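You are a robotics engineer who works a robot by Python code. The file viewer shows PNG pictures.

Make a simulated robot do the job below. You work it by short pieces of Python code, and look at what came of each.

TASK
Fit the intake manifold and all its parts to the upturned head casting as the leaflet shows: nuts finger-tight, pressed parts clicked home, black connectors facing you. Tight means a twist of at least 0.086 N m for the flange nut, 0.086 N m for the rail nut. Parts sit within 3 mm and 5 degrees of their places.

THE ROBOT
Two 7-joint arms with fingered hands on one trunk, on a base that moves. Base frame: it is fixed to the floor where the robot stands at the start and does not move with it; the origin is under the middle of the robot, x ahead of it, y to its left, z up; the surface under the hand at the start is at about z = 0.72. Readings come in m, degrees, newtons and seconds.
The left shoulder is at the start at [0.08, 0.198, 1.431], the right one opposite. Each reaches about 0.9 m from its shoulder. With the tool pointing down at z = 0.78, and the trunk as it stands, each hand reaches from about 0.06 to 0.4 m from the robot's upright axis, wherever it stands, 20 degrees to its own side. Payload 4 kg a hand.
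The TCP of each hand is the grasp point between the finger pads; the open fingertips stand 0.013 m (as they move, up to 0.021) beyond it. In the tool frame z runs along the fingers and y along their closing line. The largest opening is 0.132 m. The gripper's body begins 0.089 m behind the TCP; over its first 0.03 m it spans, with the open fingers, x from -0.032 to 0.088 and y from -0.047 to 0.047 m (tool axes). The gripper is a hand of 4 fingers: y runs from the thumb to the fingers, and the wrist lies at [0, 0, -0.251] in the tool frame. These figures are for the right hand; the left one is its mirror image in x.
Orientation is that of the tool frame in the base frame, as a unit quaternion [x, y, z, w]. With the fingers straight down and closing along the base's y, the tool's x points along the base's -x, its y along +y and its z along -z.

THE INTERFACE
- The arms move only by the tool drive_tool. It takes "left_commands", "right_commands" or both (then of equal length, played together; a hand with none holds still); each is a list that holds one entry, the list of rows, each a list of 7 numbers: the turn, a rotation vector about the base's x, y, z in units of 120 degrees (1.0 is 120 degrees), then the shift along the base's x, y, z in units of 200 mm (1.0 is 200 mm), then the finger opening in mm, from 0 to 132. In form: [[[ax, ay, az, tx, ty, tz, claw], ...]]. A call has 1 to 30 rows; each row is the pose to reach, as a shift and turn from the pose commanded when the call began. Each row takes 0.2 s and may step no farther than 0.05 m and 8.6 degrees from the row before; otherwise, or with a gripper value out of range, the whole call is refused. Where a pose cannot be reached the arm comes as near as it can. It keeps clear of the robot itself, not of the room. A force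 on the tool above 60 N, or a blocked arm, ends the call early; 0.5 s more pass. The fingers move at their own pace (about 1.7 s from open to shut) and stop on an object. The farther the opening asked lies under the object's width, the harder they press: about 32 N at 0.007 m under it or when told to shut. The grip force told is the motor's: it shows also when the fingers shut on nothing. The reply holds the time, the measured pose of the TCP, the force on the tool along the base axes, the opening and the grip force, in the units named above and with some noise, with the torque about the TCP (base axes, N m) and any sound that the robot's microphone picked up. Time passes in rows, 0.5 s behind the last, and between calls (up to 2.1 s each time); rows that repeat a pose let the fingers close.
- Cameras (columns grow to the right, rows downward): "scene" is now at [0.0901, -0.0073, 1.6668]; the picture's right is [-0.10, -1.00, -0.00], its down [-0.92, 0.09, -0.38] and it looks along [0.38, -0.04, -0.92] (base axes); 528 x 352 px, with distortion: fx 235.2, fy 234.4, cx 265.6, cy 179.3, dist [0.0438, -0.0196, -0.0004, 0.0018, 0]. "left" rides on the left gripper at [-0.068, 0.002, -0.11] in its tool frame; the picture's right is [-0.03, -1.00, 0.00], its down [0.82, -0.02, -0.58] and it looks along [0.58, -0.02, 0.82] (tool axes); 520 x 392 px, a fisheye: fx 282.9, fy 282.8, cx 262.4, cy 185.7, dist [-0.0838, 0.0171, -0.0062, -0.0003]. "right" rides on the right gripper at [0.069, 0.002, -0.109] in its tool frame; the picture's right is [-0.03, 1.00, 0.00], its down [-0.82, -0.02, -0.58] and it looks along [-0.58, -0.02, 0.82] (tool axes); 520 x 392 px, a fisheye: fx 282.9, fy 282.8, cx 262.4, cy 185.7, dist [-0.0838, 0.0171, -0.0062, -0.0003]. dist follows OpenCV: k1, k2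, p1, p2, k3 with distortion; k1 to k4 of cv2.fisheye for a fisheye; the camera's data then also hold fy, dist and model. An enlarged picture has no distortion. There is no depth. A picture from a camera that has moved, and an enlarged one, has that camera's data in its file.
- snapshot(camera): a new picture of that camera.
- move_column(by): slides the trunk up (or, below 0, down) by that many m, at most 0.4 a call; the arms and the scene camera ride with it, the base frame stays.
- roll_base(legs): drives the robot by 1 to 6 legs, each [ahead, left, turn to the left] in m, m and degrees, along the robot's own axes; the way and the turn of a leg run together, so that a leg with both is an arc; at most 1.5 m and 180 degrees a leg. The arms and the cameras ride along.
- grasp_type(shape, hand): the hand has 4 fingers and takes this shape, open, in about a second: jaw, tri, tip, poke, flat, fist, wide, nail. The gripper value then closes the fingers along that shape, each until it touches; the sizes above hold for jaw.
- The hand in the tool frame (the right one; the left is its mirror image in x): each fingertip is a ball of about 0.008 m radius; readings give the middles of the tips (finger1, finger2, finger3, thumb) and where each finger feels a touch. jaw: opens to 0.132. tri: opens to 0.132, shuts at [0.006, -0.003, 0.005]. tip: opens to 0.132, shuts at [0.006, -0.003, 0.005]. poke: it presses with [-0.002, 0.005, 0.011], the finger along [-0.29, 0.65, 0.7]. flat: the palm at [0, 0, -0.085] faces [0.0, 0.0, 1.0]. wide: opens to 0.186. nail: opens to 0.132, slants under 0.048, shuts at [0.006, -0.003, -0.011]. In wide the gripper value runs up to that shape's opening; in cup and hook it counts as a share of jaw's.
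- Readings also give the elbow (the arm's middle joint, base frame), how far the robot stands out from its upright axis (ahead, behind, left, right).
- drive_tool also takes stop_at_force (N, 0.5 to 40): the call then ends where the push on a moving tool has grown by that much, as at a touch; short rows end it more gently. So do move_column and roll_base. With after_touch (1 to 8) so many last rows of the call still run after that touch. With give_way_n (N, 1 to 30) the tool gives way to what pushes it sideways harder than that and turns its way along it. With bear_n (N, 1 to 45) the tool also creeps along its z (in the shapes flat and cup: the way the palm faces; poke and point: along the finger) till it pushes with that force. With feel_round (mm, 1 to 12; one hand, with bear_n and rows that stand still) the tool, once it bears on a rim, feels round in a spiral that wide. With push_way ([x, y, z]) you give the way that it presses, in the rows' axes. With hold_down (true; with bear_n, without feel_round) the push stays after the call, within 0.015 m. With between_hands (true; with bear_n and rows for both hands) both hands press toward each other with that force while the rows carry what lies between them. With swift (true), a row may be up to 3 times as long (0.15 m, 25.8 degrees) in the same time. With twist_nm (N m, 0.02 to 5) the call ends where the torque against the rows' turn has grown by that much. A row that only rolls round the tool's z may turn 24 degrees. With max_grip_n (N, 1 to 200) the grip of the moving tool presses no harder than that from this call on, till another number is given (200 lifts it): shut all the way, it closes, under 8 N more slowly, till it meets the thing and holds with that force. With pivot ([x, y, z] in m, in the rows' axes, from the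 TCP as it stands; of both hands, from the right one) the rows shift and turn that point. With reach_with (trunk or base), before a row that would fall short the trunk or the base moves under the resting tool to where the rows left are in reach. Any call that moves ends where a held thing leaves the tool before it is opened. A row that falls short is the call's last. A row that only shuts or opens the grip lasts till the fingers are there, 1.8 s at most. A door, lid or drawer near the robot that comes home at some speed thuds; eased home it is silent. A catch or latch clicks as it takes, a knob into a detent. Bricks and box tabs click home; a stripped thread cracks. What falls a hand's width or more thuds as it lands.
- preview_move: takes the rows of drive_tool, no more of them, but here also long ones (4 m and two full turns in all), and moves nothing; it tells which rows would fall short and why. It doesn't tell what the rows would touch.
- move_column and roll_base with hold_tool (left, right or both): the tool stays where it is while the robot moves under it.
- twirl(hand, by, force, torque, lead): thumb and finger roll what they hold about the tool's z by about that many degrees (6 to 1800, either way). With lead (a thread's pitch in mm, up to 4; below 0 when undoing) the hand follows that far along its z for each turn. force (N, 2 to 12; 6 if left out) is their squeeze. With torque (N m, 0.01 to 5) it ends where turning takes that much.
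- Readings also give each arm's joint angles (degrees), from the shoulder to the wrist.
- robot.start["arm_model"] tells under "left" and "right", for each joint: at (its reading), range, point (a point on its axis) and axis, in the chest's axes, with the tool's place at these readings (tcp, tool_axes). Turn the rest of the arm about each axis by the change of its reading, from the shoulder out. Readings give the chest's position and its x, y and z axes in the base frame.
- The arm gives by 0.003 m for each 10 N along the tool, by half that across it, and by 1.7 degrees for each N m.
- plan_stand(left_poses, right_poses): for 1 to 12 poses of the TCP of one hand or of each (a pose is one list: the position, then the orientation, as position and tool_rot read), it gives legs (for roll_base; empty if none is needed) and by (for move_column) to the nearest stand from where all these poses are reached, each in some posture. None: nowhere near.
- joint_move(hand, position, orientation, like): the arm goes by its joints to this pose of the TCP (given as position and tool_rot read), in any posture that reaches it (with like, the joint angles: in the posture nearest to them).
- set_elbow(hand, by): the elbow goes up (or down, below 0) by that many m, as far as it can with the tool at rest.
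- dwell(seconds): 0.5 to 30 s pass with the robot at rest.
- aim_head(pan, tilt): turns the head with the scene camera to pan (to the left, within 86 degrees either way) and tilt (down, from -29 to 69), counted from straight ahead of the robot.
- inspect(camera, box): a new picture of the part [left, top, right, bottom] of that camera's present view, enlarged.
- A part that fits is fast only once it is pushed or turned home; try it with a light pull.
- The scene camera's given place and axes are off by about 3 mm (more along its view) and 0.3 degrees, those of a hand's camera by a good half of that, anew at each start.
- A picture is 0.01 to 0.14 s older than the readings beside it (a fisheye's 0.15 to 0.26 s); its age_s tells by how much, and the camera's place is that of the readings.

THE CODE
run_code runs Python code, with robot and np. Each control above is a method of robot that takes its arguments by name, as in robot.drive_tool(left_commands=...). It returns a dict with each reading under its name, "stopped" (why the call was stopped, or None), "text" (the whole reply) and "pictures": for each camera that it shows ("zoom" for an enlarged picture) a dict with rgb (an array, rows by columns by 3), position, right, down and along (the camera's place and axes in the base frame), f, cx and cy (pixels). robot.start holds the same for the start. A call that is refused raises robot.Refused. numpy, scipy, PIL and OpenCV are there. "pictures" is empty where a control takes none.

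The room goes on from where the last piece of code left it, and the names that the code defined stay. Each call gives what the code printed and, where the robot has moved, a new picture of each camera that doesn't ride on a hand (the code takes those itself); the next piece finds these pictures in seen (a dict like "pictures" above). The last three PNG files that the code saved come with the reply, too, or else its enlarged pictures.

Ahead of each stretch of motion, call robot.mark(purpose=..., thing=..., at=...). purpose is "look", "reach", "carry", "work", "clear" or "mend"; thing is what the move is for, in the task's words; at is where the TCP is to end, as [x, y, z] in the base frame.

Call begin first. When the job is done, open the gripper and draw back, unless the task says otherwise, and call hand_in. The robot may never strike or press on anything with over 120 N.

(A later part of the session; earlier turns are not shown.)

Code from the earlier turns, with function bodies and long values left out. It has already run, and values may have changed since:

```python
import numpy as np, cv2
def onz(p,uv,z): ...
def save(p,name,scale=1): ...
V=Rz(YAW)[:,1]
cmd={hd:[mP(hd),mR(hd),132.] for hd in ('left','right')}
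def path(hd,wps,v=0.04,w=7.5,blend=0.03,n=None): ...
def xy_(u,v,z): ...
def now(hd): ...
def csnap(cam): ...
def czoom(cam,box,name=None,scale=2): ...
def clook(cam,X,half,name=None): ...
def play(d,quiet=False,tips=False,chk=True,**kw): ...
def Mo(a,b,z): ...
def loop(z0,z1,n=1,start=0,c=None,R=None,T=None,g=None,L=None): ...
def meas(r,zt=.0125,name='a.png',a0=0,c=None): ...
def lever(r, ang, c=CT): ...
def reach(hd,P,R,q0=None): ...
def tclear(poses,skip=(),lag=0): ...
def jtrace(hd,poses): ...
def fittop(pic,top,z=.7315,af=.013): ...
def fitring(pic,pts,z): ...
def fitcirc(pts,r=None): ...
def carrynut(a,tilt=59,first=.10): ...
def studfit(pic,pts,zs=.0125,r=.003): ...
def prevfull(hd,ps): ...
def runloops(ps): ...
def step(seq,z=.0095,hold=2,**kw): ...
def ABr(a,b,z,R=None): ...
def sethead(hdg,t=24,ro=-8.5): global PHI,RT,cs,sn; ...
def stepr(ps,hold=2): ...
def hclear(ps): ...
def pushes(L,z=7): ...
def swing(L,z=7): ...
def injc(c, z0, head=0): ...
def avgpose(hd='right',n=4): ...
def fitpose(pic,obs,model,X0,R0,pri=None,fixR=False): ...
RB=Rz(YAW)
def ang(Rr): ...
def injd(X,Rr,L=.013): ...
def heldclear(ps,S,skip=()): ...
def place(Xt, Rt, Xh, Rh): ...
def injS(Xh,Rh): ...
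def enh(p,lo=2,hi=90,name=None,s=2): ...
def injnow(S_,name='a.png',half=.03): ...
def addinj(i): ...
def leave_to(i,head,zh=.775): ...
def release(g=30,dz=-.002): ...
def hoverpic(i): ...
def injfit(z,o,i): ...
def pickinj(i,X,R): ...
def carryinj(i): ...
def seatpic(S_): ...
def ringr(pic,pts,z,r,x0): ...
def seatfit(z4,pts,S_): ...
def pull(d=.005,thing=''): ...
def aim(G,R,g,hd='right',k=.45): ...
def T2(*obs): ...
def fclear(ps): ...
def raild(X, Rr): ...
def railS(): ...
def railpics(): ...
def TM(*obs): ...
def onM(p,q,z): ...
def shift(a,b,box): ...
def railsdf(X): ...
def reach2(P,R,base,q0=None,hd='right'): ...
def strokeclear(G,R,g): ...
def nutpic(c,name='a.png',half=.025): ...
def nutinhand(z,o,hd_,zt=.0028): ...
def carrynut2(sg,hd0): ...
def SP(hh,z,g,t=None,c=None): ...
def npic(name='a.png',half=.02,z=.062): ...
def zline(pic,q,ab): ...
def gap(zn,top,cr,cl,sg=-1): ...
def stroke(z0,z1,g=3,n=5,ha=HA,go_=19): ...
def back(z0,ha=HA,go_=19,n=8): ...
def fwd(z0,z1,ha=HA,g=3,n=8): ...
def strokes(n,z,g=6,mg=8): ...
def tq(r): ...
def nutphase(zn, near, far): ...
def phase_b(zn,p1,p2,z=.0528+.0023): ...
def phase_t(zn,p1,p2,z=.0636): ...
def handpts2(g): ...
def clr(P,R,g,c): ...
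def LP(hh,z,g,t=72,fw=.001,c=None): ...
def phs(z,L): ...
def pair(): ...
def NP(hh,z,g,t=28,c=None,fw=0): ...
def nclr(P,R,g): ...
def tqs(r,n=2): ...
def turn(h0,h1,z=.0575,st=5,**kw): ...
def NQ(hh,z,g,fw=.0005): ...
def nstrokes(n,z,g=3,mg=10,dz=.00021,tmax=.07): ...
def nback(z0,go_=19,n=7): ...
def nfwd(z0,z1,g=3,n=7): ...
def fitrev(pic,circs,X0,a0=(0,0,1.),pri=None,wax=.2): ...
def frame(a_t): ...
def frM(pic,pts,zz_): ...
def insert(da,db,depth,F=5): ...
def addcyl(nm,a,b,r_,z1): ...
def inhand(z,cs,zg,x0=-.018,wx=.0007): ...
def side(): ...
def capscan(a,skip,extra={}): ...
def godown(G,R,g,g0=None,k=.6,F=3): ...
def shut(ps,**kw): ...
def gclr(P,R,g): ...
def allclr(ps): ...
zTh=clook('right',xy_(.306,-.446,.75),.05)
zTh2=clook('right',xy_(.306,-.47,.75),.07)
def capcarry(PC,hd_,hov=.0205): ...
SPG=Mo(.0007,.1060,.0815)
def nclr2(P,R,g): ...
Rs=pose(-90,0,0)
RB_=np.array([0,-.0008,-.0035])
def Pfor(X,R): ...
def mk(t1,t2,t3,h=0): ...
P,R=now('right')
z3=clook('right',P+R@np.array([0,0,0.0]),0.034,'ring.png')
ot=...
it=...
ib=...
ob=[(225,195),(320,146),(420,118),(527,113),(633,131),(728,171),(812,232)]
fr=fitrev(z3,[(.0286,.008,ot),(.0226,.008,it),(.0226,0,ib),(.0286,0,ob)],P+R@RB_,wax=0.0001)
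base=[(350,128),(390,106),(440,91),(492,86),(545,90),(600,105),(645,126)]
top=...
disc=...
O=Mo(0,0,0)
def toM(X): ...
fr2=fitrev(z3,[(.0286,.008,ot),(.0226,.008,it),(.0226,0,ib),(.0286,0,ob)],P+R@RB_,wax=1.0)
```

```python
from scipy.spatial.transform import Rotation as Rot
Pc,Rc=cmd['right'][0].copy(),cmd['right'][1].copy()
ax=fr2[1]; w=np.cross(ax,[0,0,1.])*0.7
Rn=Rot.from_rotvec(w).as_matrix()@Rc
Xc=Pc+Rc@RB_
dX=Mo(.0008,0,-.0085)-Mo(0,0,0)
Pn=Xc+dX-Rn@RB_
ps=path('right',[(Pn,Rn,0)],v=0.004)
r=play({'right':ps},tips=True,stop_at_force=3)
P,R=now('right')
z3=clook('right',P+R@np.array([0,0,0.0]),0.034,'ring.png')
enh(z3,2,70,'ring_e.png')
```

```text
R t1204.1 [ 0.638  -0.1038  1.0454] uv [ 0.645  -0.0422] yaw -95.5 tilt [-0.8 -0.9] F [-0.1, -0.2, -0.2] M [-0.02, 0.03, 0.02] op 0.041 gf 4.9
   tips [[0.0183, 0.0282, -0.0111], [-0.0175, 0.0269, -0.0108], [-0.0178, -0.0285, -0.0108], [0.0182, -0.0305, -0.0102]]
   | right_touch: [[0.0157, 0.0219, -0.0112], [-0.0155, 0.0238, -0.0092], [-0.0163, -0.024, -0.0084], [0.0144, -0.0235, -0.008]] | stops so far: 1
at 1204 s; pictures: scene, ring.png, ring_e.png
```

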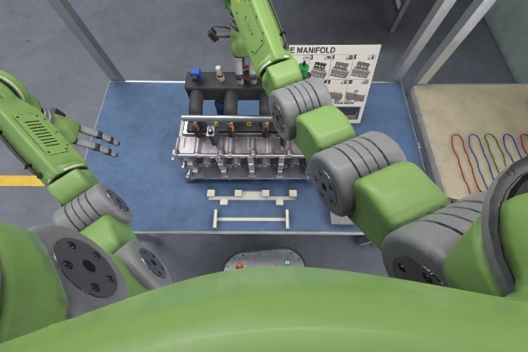

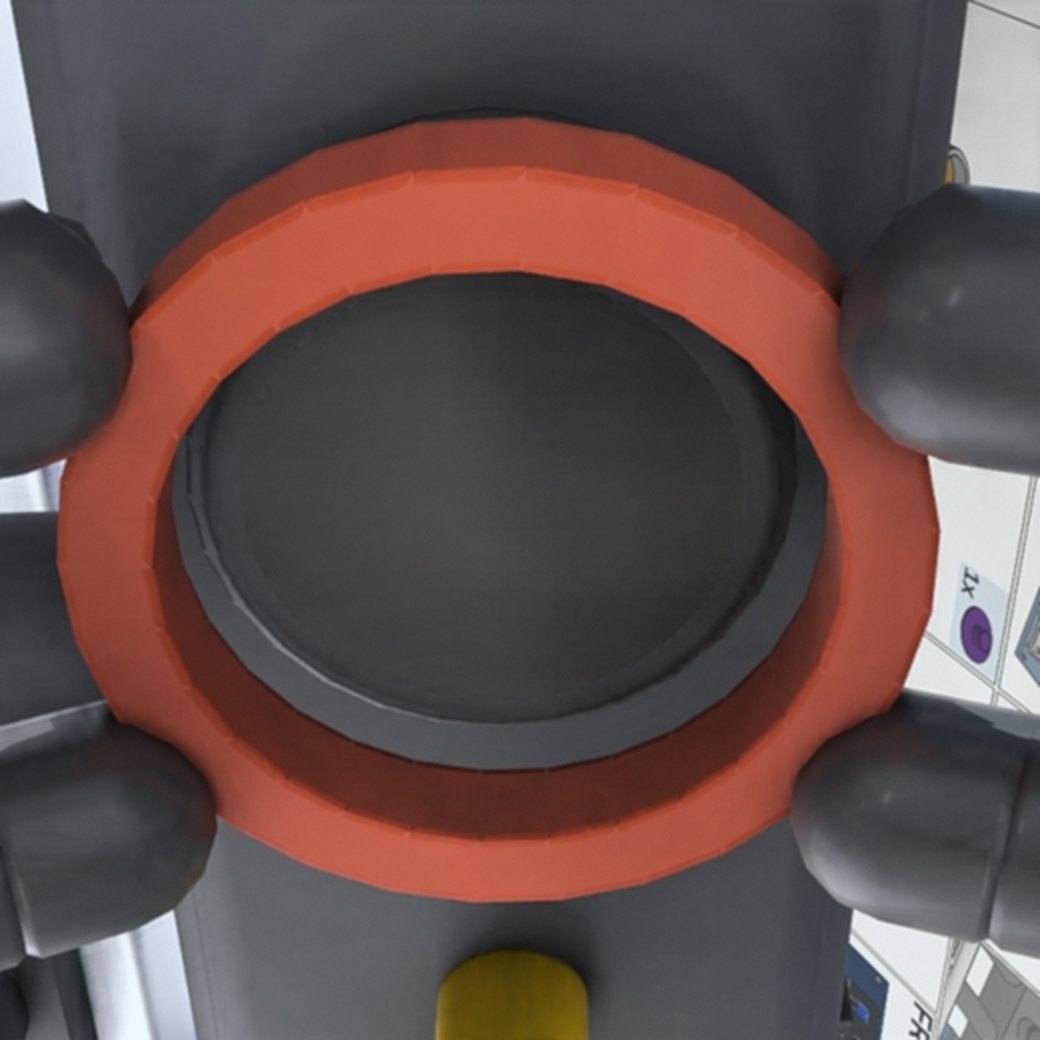

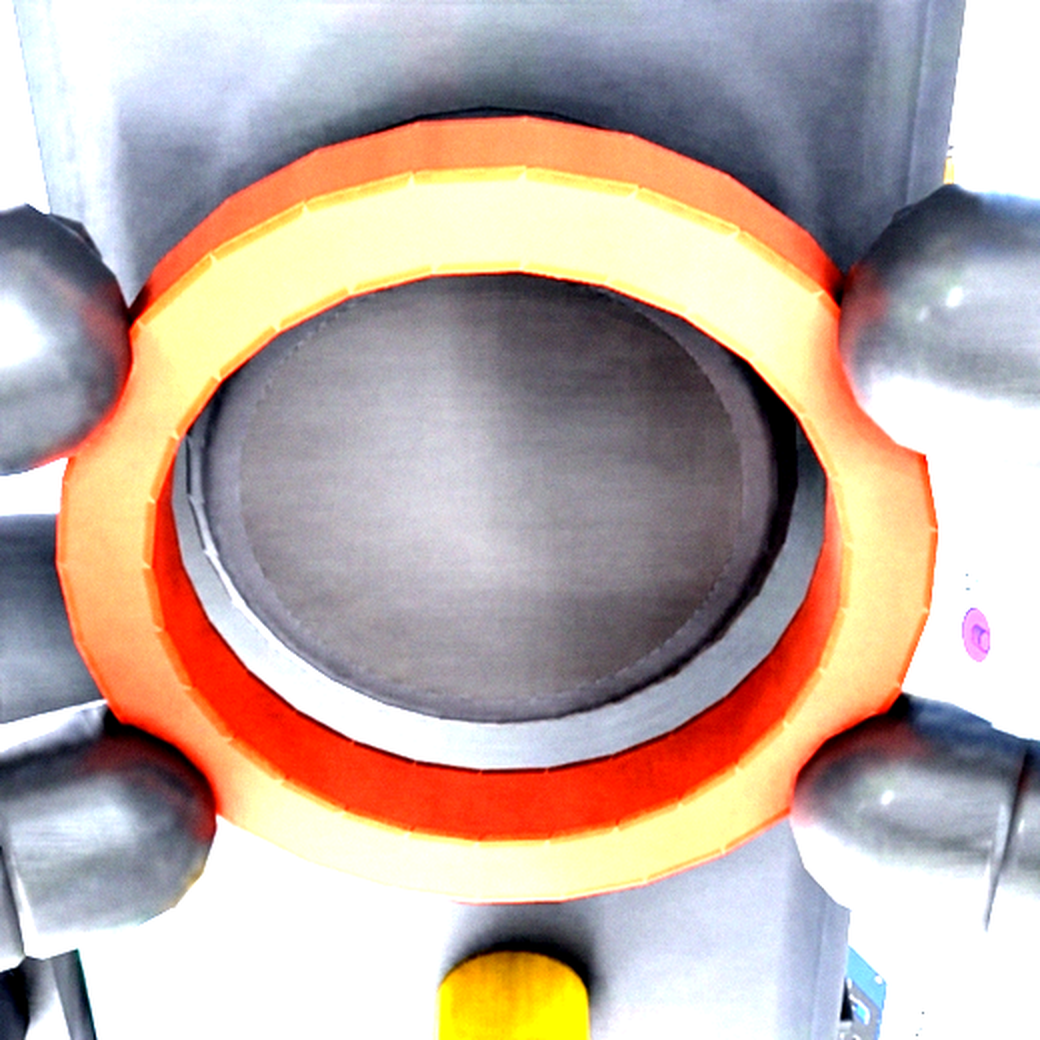

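```python
sh=lambda L:[(x-1,y+3.5) for x,y in L]
fr2=fitrev(z3,[(.0286,.008,sh(ot)),(.0226,.008,sh(it)),(.0226,0,sh(ib)),(.0286,0,sh(ob))],P+R@RB_,wax=1.0)
print(fr2, toM(fr2[0])*1000)
top=[(187,440),(190,495),(206,552),(236,606),(279,651),(332,686),(390,709),(445,719),(500,722),(560,718),(625,698),(690,660),(745,608),(778,550),(794,490),(796,435)]
base=[(425,118),(455,111),(485,107),(520,109),(555,116)]
for zz_ in (.0965,.0975,.0985): print(zz_, frM(z3,top,zz_))
print(np.array([toM(onz(z3,np.array(q)/2,Mo(0,0,.0815)[2])) for q in base])*1000)
print(toM(P)*1000, toM(cmd['right'][0])*1000)
```

```text
(array([ 0.6365, -0.1035,  1.0487]), array([-0.0086, -0.0041,  1.    ]), 0.145) [  1.2069 104.1576 104.3974]
0.0965 (array([  3.3, 103.3,  96.5]), np.float64(22.09), np.float64(0.08))
0.0975 (array([  2.7, 103.3,  97.5]), np.float64(21.9), np.float64(0.08))
0.0985 (array([  2.1, 103.4,  98.5]), np.float64(21.7), np.float64(0.08))
[[-18.8284  98.9437  81.5   ]
 [-19.3075 101.1389  81.5   ]
 [-19.5631 103.3164  81.5   ]
 [-19.3691 105.8392  81.5   ]
 [-18.8047 108.3615  81.5   ]]
[  1.4414 105.7353 101.1179] [  1.5437 106.7241  99.4838]
at 1204 s; pictures: none, as the robot has not moved
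```

```python
Pc,Rc=cmd['right'][0].copy(),cmd['right'][1].copy()
dl=Mo(.0009,-.0006,0)-Mo(0,0,0)
dz=[.0015,.003,.005,.007,.009,.011,.013,.0155,.018,.0205,.023,.025]
ps=[(Pc+dl*min(1,(i+1)/1)-np.array([0,0,d]),Rc,0) for i,d in enumerate(dz)]
r=play({'right':ps},tips=True,stop_at_force=4)
P,R=now('right'); print(toM(P)*1000)
z3=clook('right',P+R@np.array([0,0,0.0]),0.045,'ring.png')
```

```text
R t1207.0 [ 0.6387 -0.1045  1.0245] uv [ 0.6458 -0.0428] yaw -95.5 tilt [-1. -1.] F [-2.4, -0.5, 1.4] M [0.05, 0.06, 0.02] op 0.0359 gf 5.2
   tips [[0.018, 0.0253, -0.0106], [-0.0172, 0.024, -0.0107], [-0.0177, -0.0259, -0.0105], [0.0188, -0.0287, -0.0112]]
   | right_touch: [[0.0169, 0.0227, -0.0111], [-0.0168, 0.0204, -0.0095], [-0.0144, -0.0229, -0.0024], [0.0145, -0.0237, -0.0037]] | stops so far: 1 | stopped in row 12 (right hand): the force on the tool changed by as much as was asked; the commanded pose now lies on the row's line, as far along as the tool got
[  2.0319 106.4666  80.167 ]
at 1207 s; pictures: scene, ring.png
```

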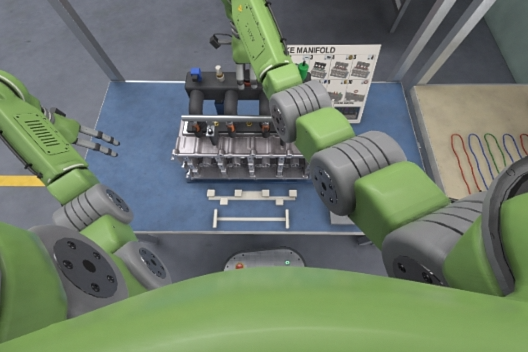

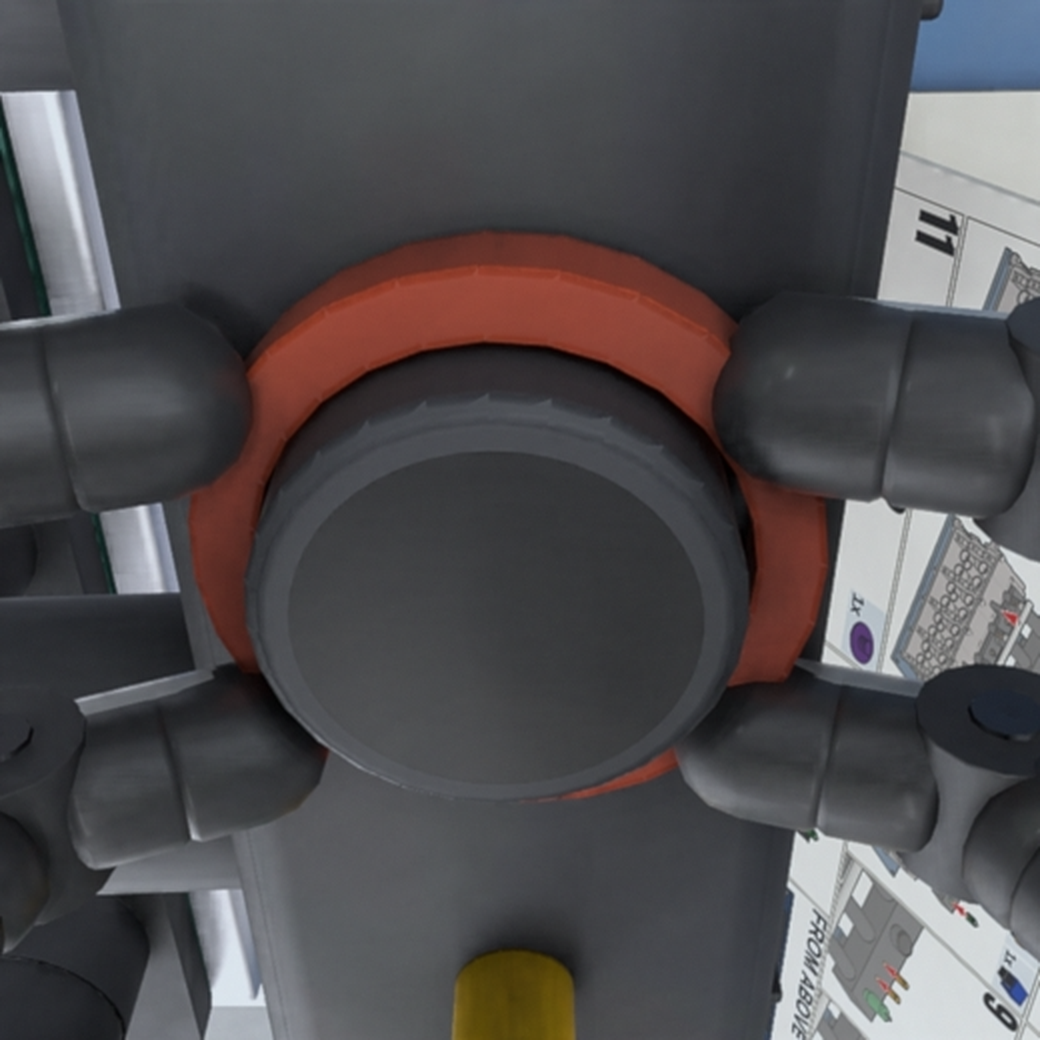

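```python
ot=[(247,368),(322,310),(395,279),(477,267),(560,274),(640,295),(705,330),(826,560),(818,620),(795,668),(190,520),(195,590),(222,650)]
ob=[(265,335),(330,277),(405,245),(485,231),(565,237),(645,260),(712,298)]
it=[(268,490),(287,440),(325,402),(372,370),(425,350),(483,342),(545,348),(600,362),(660,392),(705,428),(740,478),(757,535),(752,600)]
fr2=fitrev(z3,[(.0286,.008,ot),(.0226,.008,it),(.0286,0,ob)],SPG,wax=1.0)
print(fr2, toM(fr2[0])*1000)
disc=[(288,610),(305,545),(350,490),(420,460),(495,451),(570,461),(640,492),(685,545),(705,615),(690,685),(645,738),(570,774),(500,784),(420,772),(350,735),(305,680)]
for zz_ in (.0975,.099,.1): print(zz_, frM(z3,disc,zz_))
enh(z3,2,80,'ring_e.png')
```

```text
(array([ 0.6378, -0.103 ,  1.029 ]), array([-0.0428,  0.0088,  0.999 ]), 0.165) [  0.6648 105.4772  84.693 ]
0.0975 (array([  3.5, 104.5,  97.5]), np.float64(18.39), np.float64(0.06))
0.099 (array([  2.4, 104.5,  99. ]), np.float64(18.09), np.float64(0.06))
0.1 (array([  1.6, 104.6, 100. ]), np.float64(17.89), np.float64(0.06))
at 1207 s; pictures: ring_e.png
```

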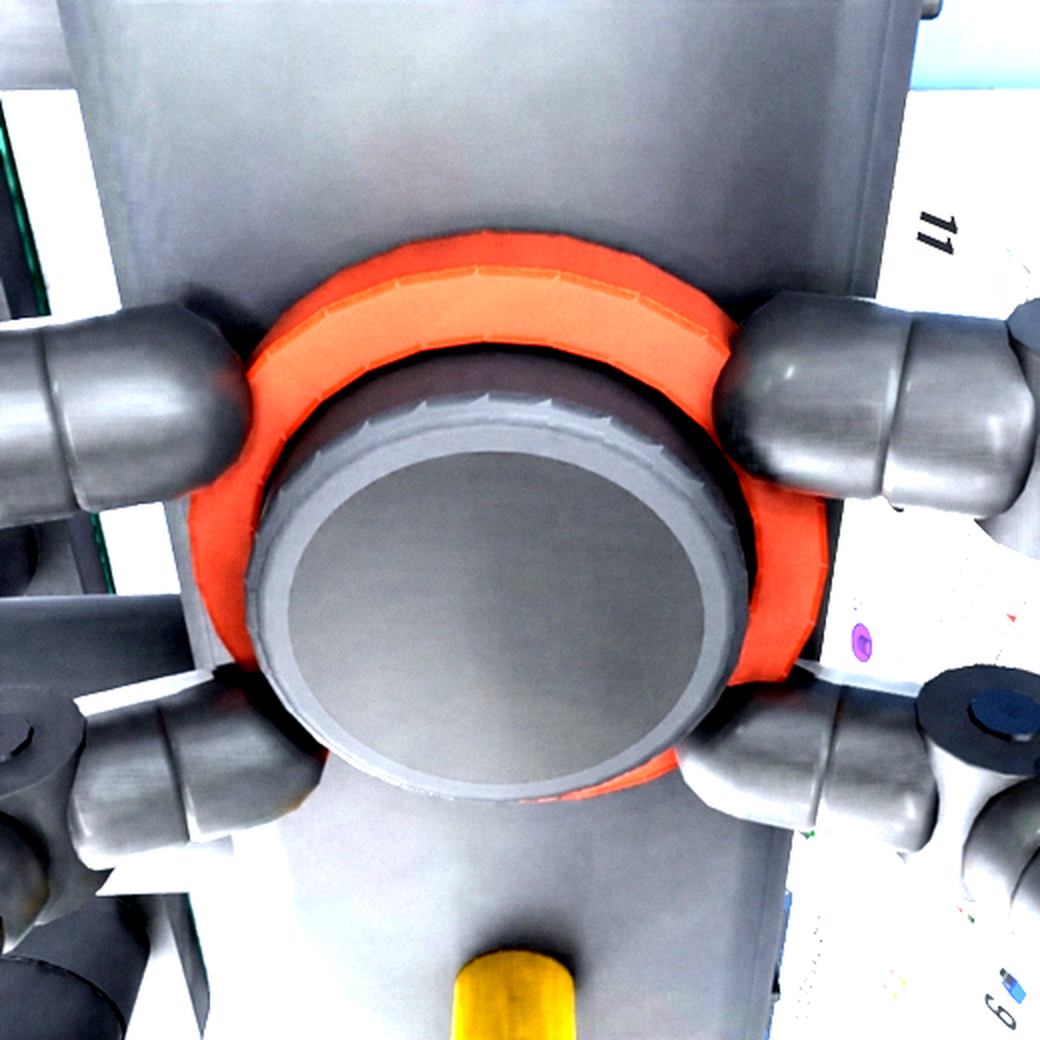

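```python
Pc,Rc=cmd['right'][0].copy(),cmd['right'][1].copy()
print(toM(Pc)*1000)
robot.mark(purpose='clear',thing='red ring',at=[float(v) for v in Pc+np.array([0,0,.013])])
U=np.array([0,0,1.])
ps=[(Pc+U*0.0003,Rc,52),(Pc+U*0.001,Rc,52),(Pc+U*0.002,Rc,52),(Pc+U*0.005,Rc,52),(Pc+U*0.009,Rc,52),(Pc+U*0.013,Rc,52)]
r=play({'right':ps},tips=True)
P,R=now('right'); print(toM(P)*1000)
z3=clook('right',SPG+U*0.008,0.045,'ring.png')
enh(z3,2,80,'ring_e.png')
```

```text
[  2.0478 106.4656  80.1594]
R t1209.5 [ 0.6371 -0.104   1.0377] uv [ 1.0377 -0.0425] yaw -95.4 tilt [-1.1 -1. ] F [-0.3, 0.3, -0.8] M [0.05, -0.01, -0.01] op 0.0514 gf 0.0
   tips [[0.018, 0.0342, -0.0073], [-0.0179, 0.0341, -0.0083], [-0.0187, -0.0343, -0.0078], [0.0185, -0.0339, -0.0077]]
   | stops so far: 1
[  1.6882 104.8386  93.3502]
at 1210 s; pictures: scene, ring.png, ring_e.png
```

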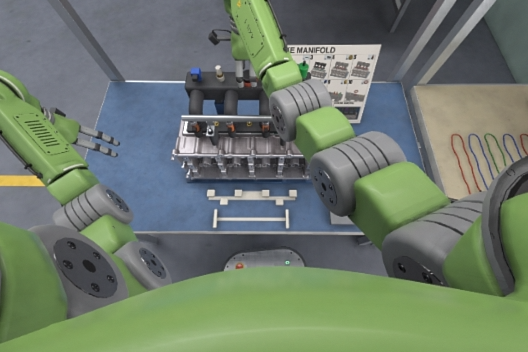

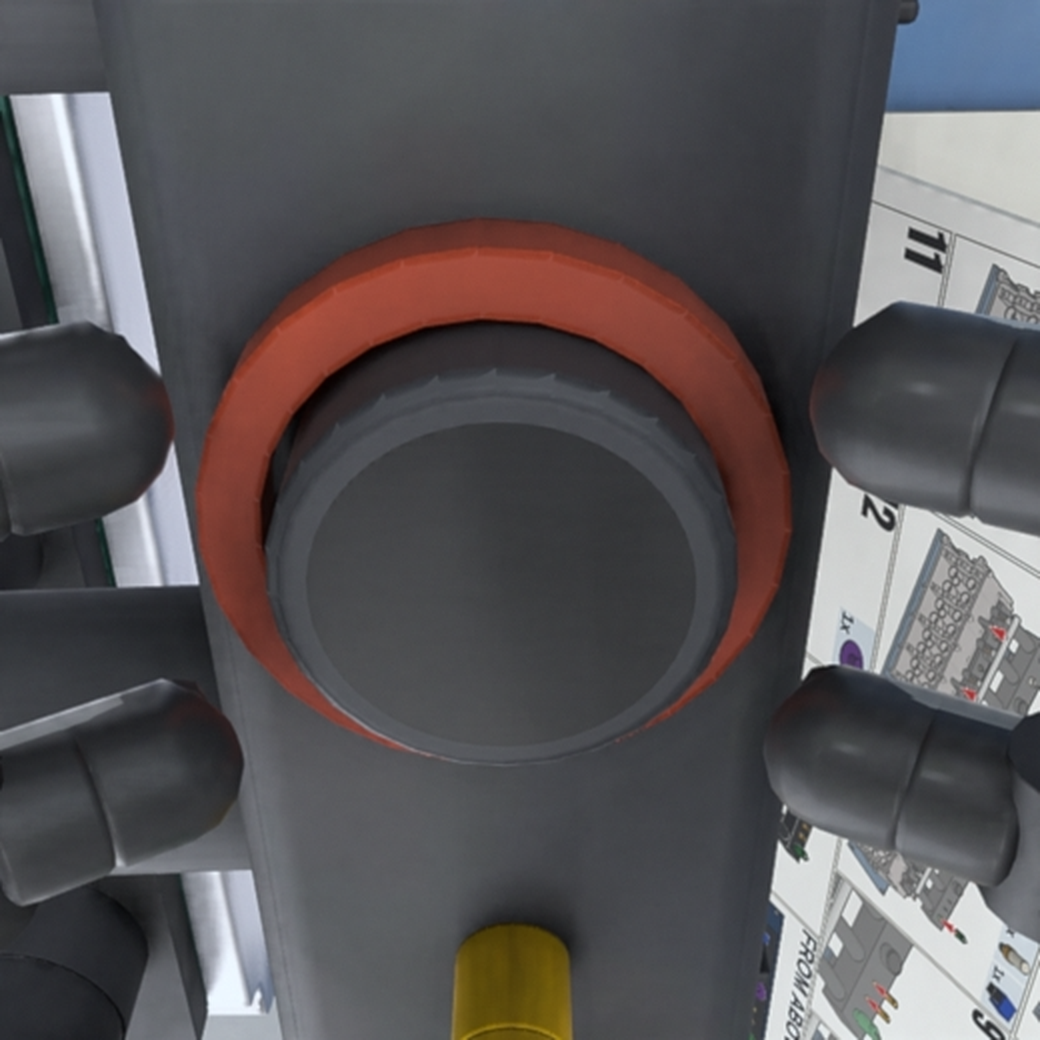

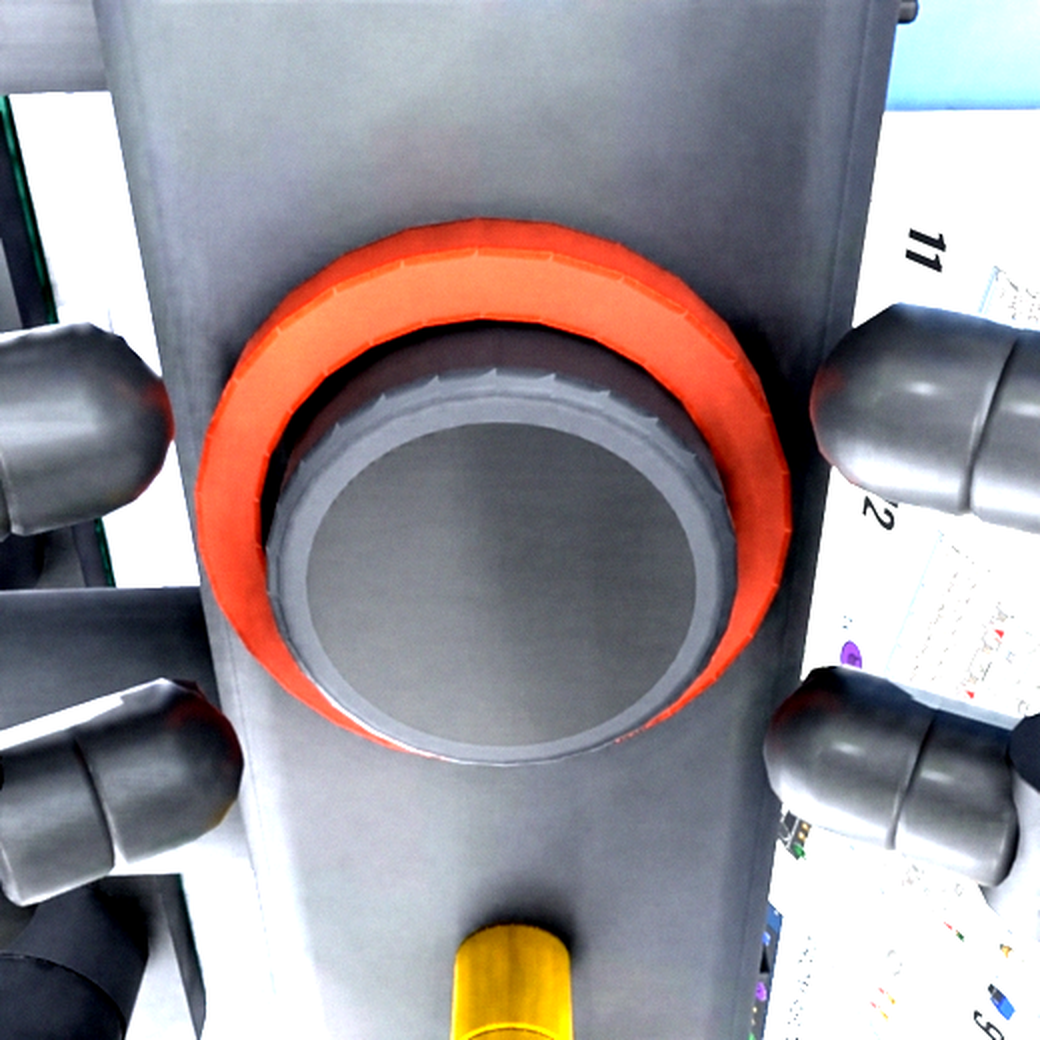

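```python
ot=[(196,500),(205,440),(232,378),(277,328),(336,290),(403,262),(477,248),(551,255),(621,277),(686,314),(738,362),(773,420),(790,480),(790,530),(780,584),(752,637),(718,678),(215,590),(245,650),(300,700)]
ob=[(290,296),(330,264),(408,231),(480,218),(552,223),(622,243),(690,286),(730,330)]
it=[(261,505),(270,458),(294,411),(330,375),(375,347),(428,328),(482,320),(538,323),(592,338),(642,366),(683,405)]
fr2=fitrev(z3,[(.0286,.008,ot),(.0226,.008,it),(.0286,0,ob)],SPG,wax=1.0)
print(fr2, toM(fr2[0])*1000)
disc=[(306,580),(322,515),(365,462),(430,431),(503,422),(575,432),(638,463),(680,515),(696,585),(680,655),(640,705),(575,737),(505,746),(430,735),(365,700),(322,650)]
for zz_ in (.0975,.099,.1): print(zz_, frM(z3,disc,zz_))
a=czoom('scene',[300,72,372,126],'leaf.png')
pr=csnap('right'); save(pr,'r.png',2)
```

```text
(array([ 0.6356, -0.1033,  1.029 ]), array([ 0.0041, -0.0049,  1.    ]), 0.117) [  1.1305 103.3131  84.6928]
0.0975 (array([   6.2, -539.3, 1139.3]), np.float64(18.69), np.float64(0.08))
0.099 (array([   5.2, -539.3, 1142.3]), np.float64(18.43), np.float64(0.08))
0.1 (array([   4.5, -539.3, 1144.3]), np.float64(18.25), np.float64(0.08))
at 1210 s; pictures: leaf.png, r.png
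```

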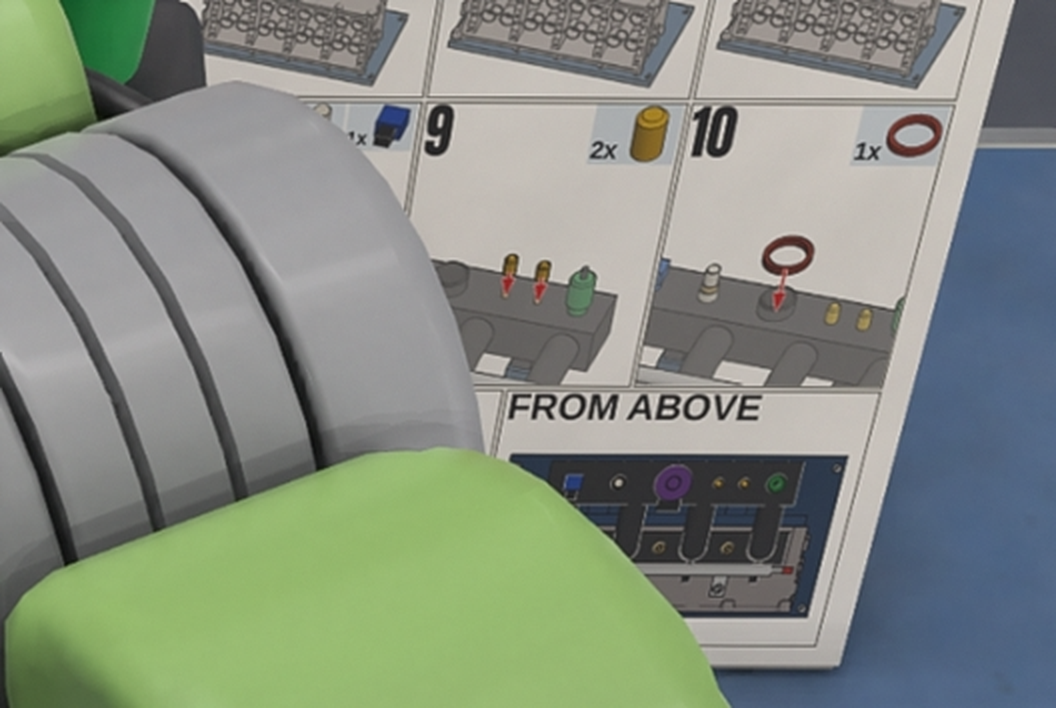

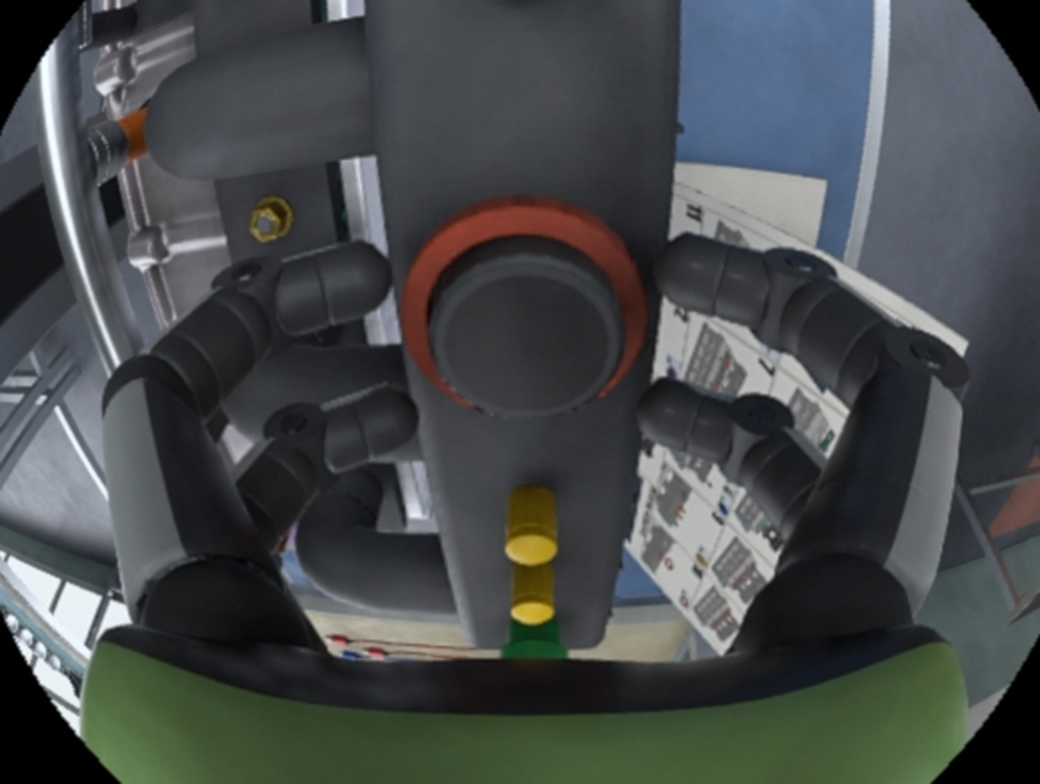

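```python
U=RB[:,0].copy(); print(U,V,RB)
import types
mine=['S','S4','O','P','R','a','w','ax','c','C','n','top','base','disc','it','ot','ob','ib','sh','hc','J','ts','pts','tips','t','dz','dl','dX','ps','pr','ps_','zz','z2','z3','zl','fr','fr2','Pc','Rc','Rn','Pn','Xc','P0','R0','P1','P2','P3','Pd','Ph','Rs','RB_','R_','P_','hd_','zt','zz_','pv','rr','f','r','mk','toM','Rot','Pfor','RG','U']
def names(co):
    s=set()
    import dis
    for ins in dis.get_instructions(co):
        if ins.opname in('LOAD_GLOBAL','LOAD_NAME'): s.add(ins.argval)
    for k in co.co_consts:
        if isinstance(k,types.CodeType): s|=names(k)
    return s
for k,v in list(globals().items()):
    if isinstance(v,types.FunctionType) and v.__globals__ is globals():
        hit=names(v.__code__)&set(mine)
        if hit: print(k,hit)
UP=np.array([0,0,1.])
for zz_ in (.0975,.099,.1,.101): print(zz_, frM(z3,disc,zz_))
```

```text
[ 0.9954 -0.0958 -0.    ] [0.0958 0.9954 0.    ] [[ 0.9954  0.0958  0.    ]
 [-0.0958  0.9954 -0.    ]
 [-0.      0.      1.    ]]
fk {'Rot'}
Rz {'Rot'}
quat {'Rot'}
ik {'Rot'}
mR {'Rot'}
path {'Rot'}
torows {'Rot'}
uv_ {'U'}
xy_ {'U'}
addcal {'Rot'}
fitg {'Rot'}
fix {'Rot'}
ba {'Rot'}
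tipres {'Rot'}
fitg2 {'Rot'}
tube {'U'}
fitm {'U', 'Rot'}
lean {'Rot'}
sph {'U'}
att {'Rot'}
pose {'Rot'}
trayclear {'U'}
tl {'Rot', 'R'}
fitheld {'Rot'}
studfit {'U'}
avgpose {'Rot'}
fitpose {'Rot'}
ang {'Rot'}
fclear {'U'}
railpics {'Rot'}
carrynut2 {'U'}
nutphase {'U'}
phase_b {'U'}
phase_t {'U'}
capcarry {'U'}
allclr {'Xc'}
Pfor {'RB_'}
mk {'Ph', 'Rs', 'Pfor'}
toM {'O'}
0.0975 (array([  4.6, 104.2,  97.5]), np.float64(18.69), np.float64(0.08))
0.099 (array([  3.5, 104.2,  99. ]), np.float64(18.43), np.float64(0.08))
0.1 (array([  2.9, 104.2, 100. ]), np.float64(18.25), np.float64(0.08))
0.101 (array([  2.2, 104.3, 101. ]), np.float64(18.07), np.float64(0.08))
at 1210 s; pictures: none, as the robot has not moved
```

```python
Pc,Rc=cmd['right'][0].copy(),cmd['right'][1].copy()
Pn=Pc+(Mo(-.0007,0,0)-Mo(0,0,0))
robot.mark(purpose='work',thing='red ring',at=[float(v) for v in Pn-UP*.008])
ps=[(Pn,Rs,45),(Pn,Rs,39),(Pn,Rs,39),(Pn-UP*.001,Rs,39)]
r=play({'right':ps},tips=True,max_grip_n=15)
z3=clook('right',SPG+UP*0.008,0.045,'ring.png')
```

```text
R t1211.0 [ 0.6379 -0.103   1.0371] uv [ 0.6449 -0.0414] yaw -95.4 tilt [-0.1 -0.1] F [-0.7, -0.1, -0.1] M [-0.02, 0.01, -0.02] op 0.0398 gf 0.0
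   tips [[0.0175, 0.0281, -0.011], [-0.0176, 0.0278, -0.0118], [-0.0179, -0.0291, -0.0111], [0.0185, -0.0267, -0.0102]]
   | stops so far: 1
at 1211 s; pictures: scene, ring.png
```

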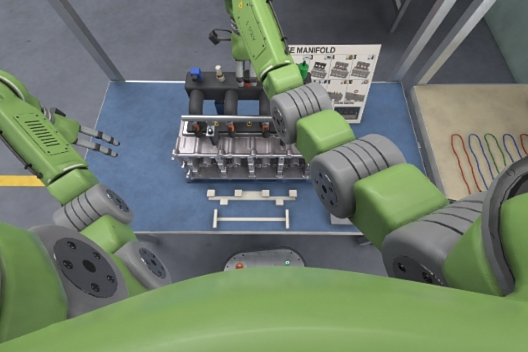

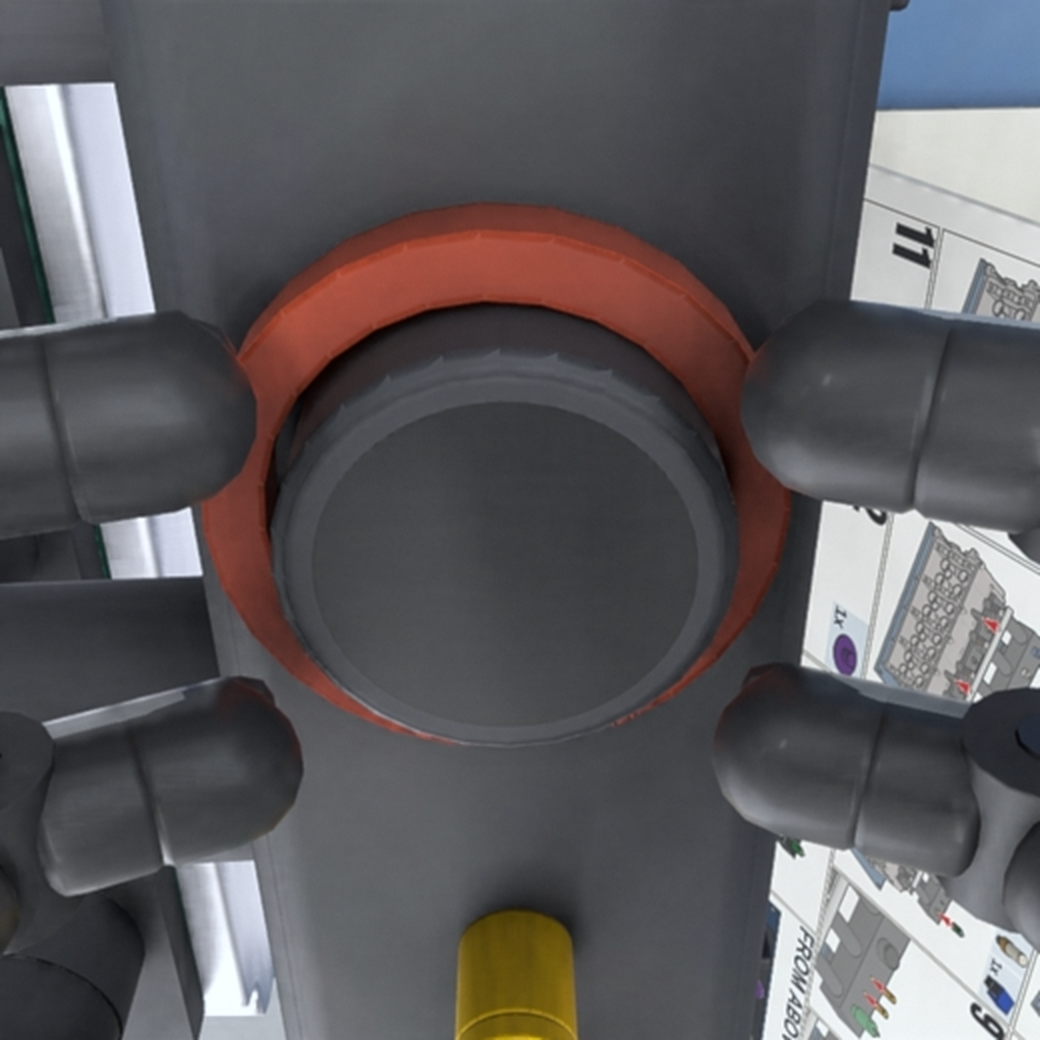

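```python
Pc=cmd['right'][0].copy()
dl=Mo(.0004,0,0)-Mo(0,0,0)
ps=[(Pc+dl-UP*d,Rs,39) for d in (.002,.004,.006,.008,.010,.012,.014,.016)]
r=play({'right':ps},tips=True,stop_at_force=11)
P,R=now('right'); print(toM(P)*1000)
z3=clook('right',SPG+UP*0.008,0.045,'ring.png')
```

```text
R t1213.1 [ 0.6388 -0.103   1.0314] uv [ 0.6457 -0.0413] yaw -95.4 tilt [-0. -0.] F [0.4, 0.8, 1.8] M [0.01, 0.07, -0.02] op 0.039 gf 0.1
   tips [[0.018, 0.0276, -0.0101], [-0.0176, 0.0278, -0.0118], [-0.0186, -0.0269, -0.0112], [0.0193, -0.0276, -0.0105]]
   | right_touch: [-, -, [-0.0154, -0.0224, -0.0029], [0.0143, -0.0219, -0.0037]] | stops so far: 1 | stopped in row 8 (right hand): the force on the tool changed by as much as was asked; the commanded pose now lies on the row's line, as far along as the tool got
[  0.5303 106.4958  87.0877]
at 1213 s; pictures: scene, ring.png
```

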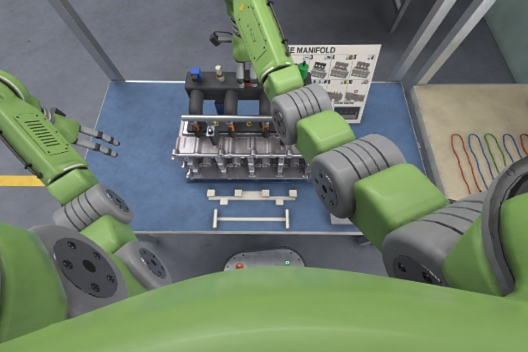

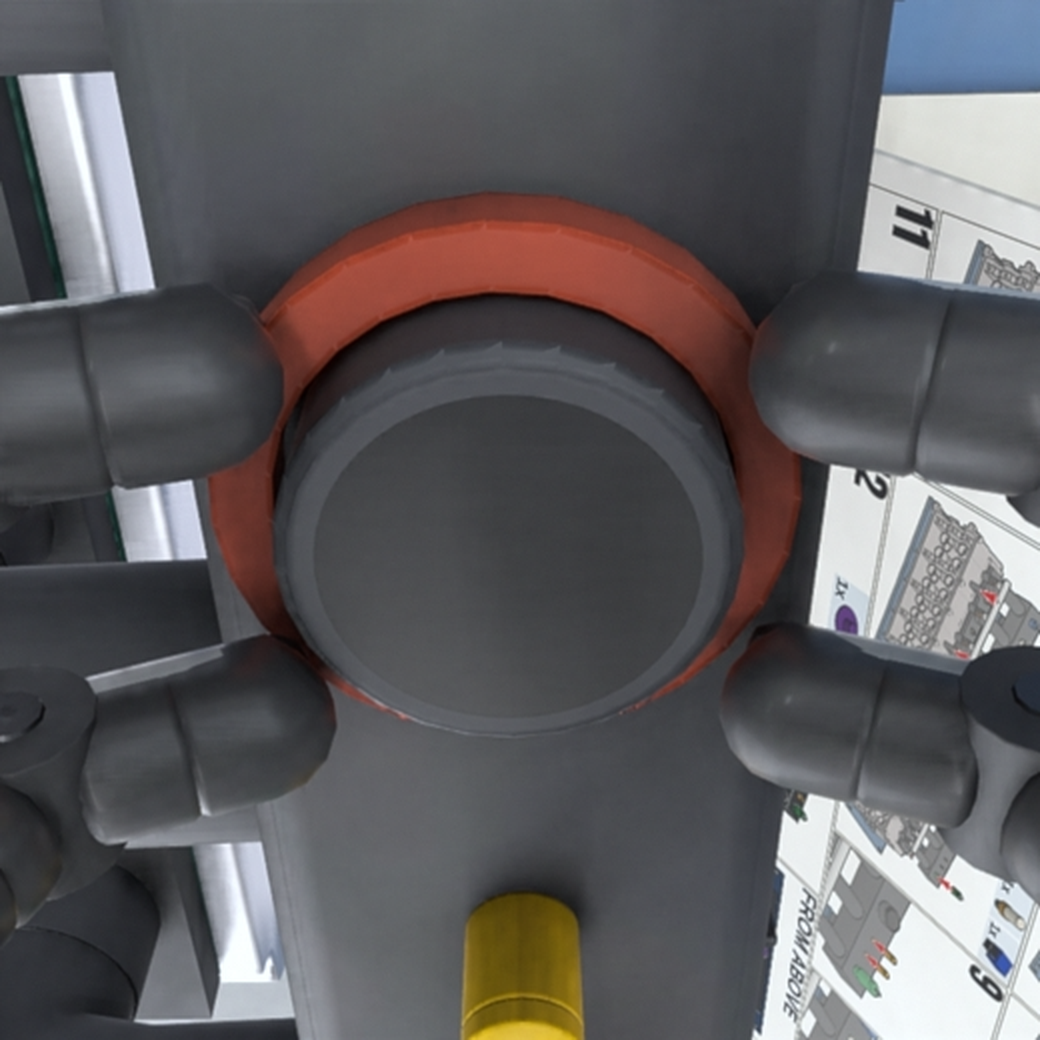

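```python
save(zTh,'zTh.png',2); save(zTh2,'zTh2.png',2)
zs=clook('scene',xy_(.306,-.47,.745),0.09,'thr_s.png')
```

```text
at 1213 s; pictures: zTh.png, zTh2.png, thr_s.png
```

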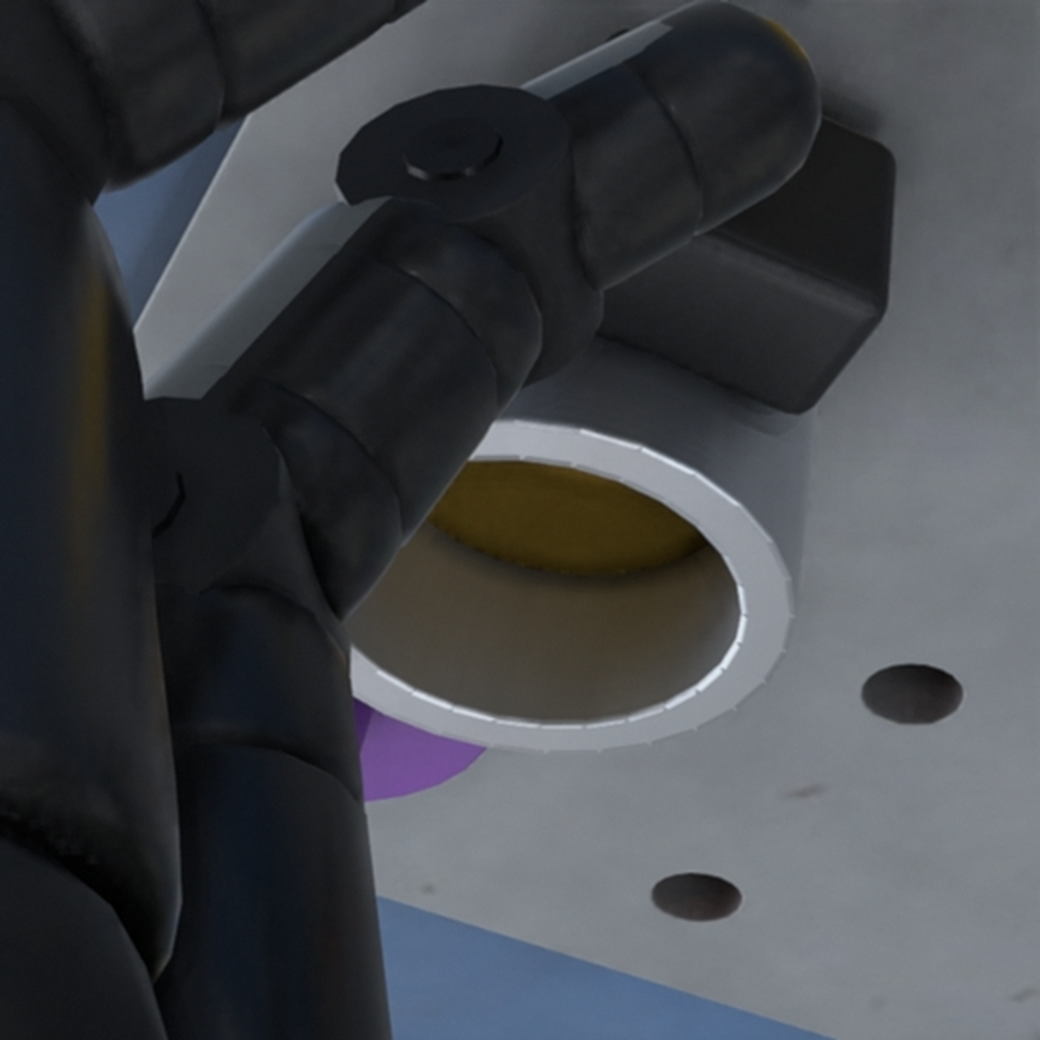

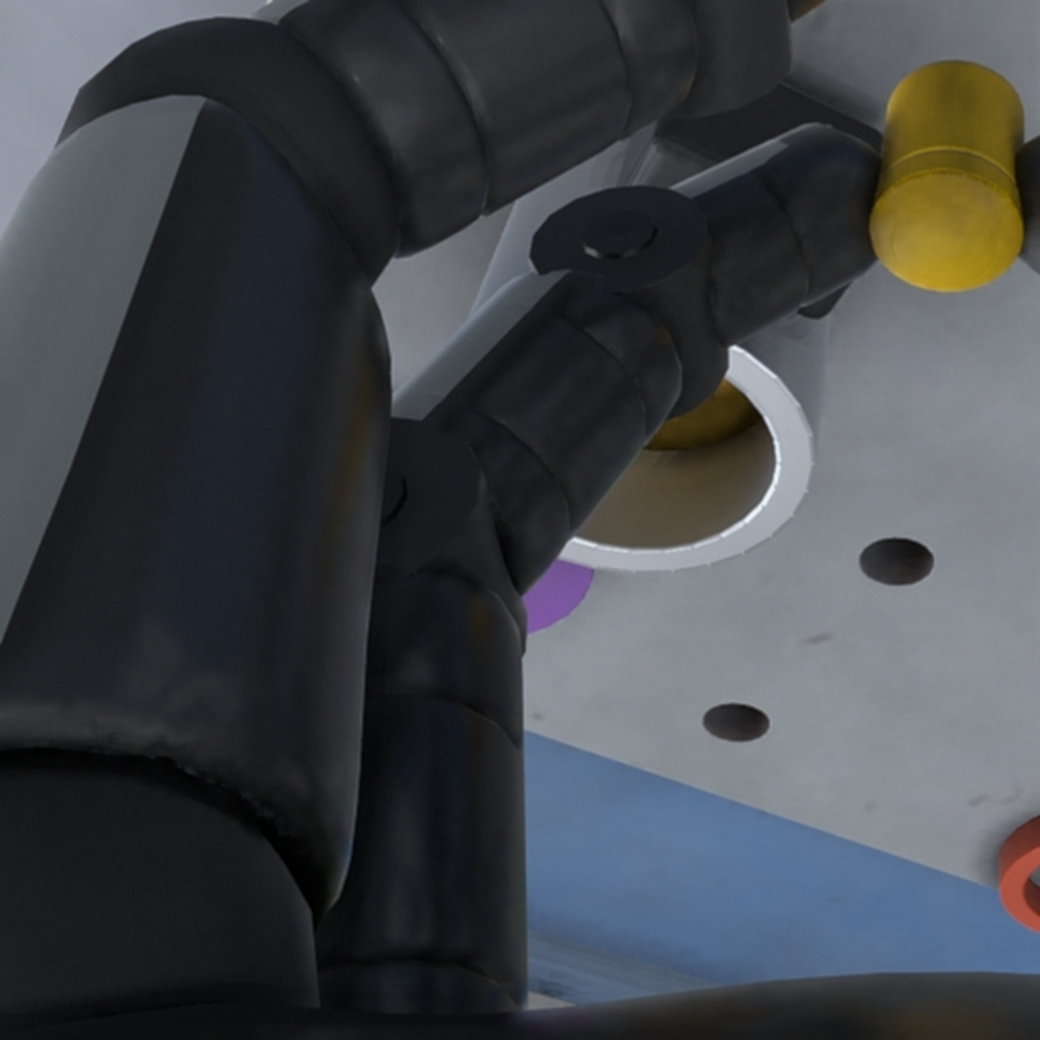

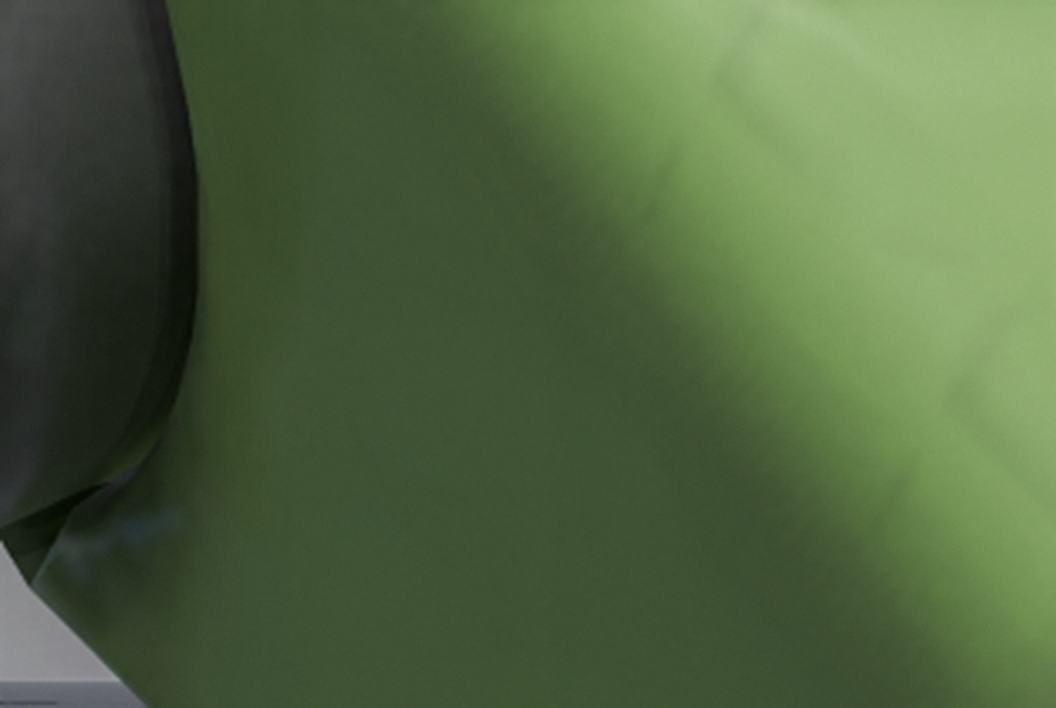

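```python
pr=csnap('right'); save(pr,'r.png',2)
a1=czoom('right',[325,85,395,155],'l11.png')
a2=czoom('right',[320,140,390,210],'l12.png')
```

```text
at 1213 s; pictures: r.png, l11.png, l12.png
```

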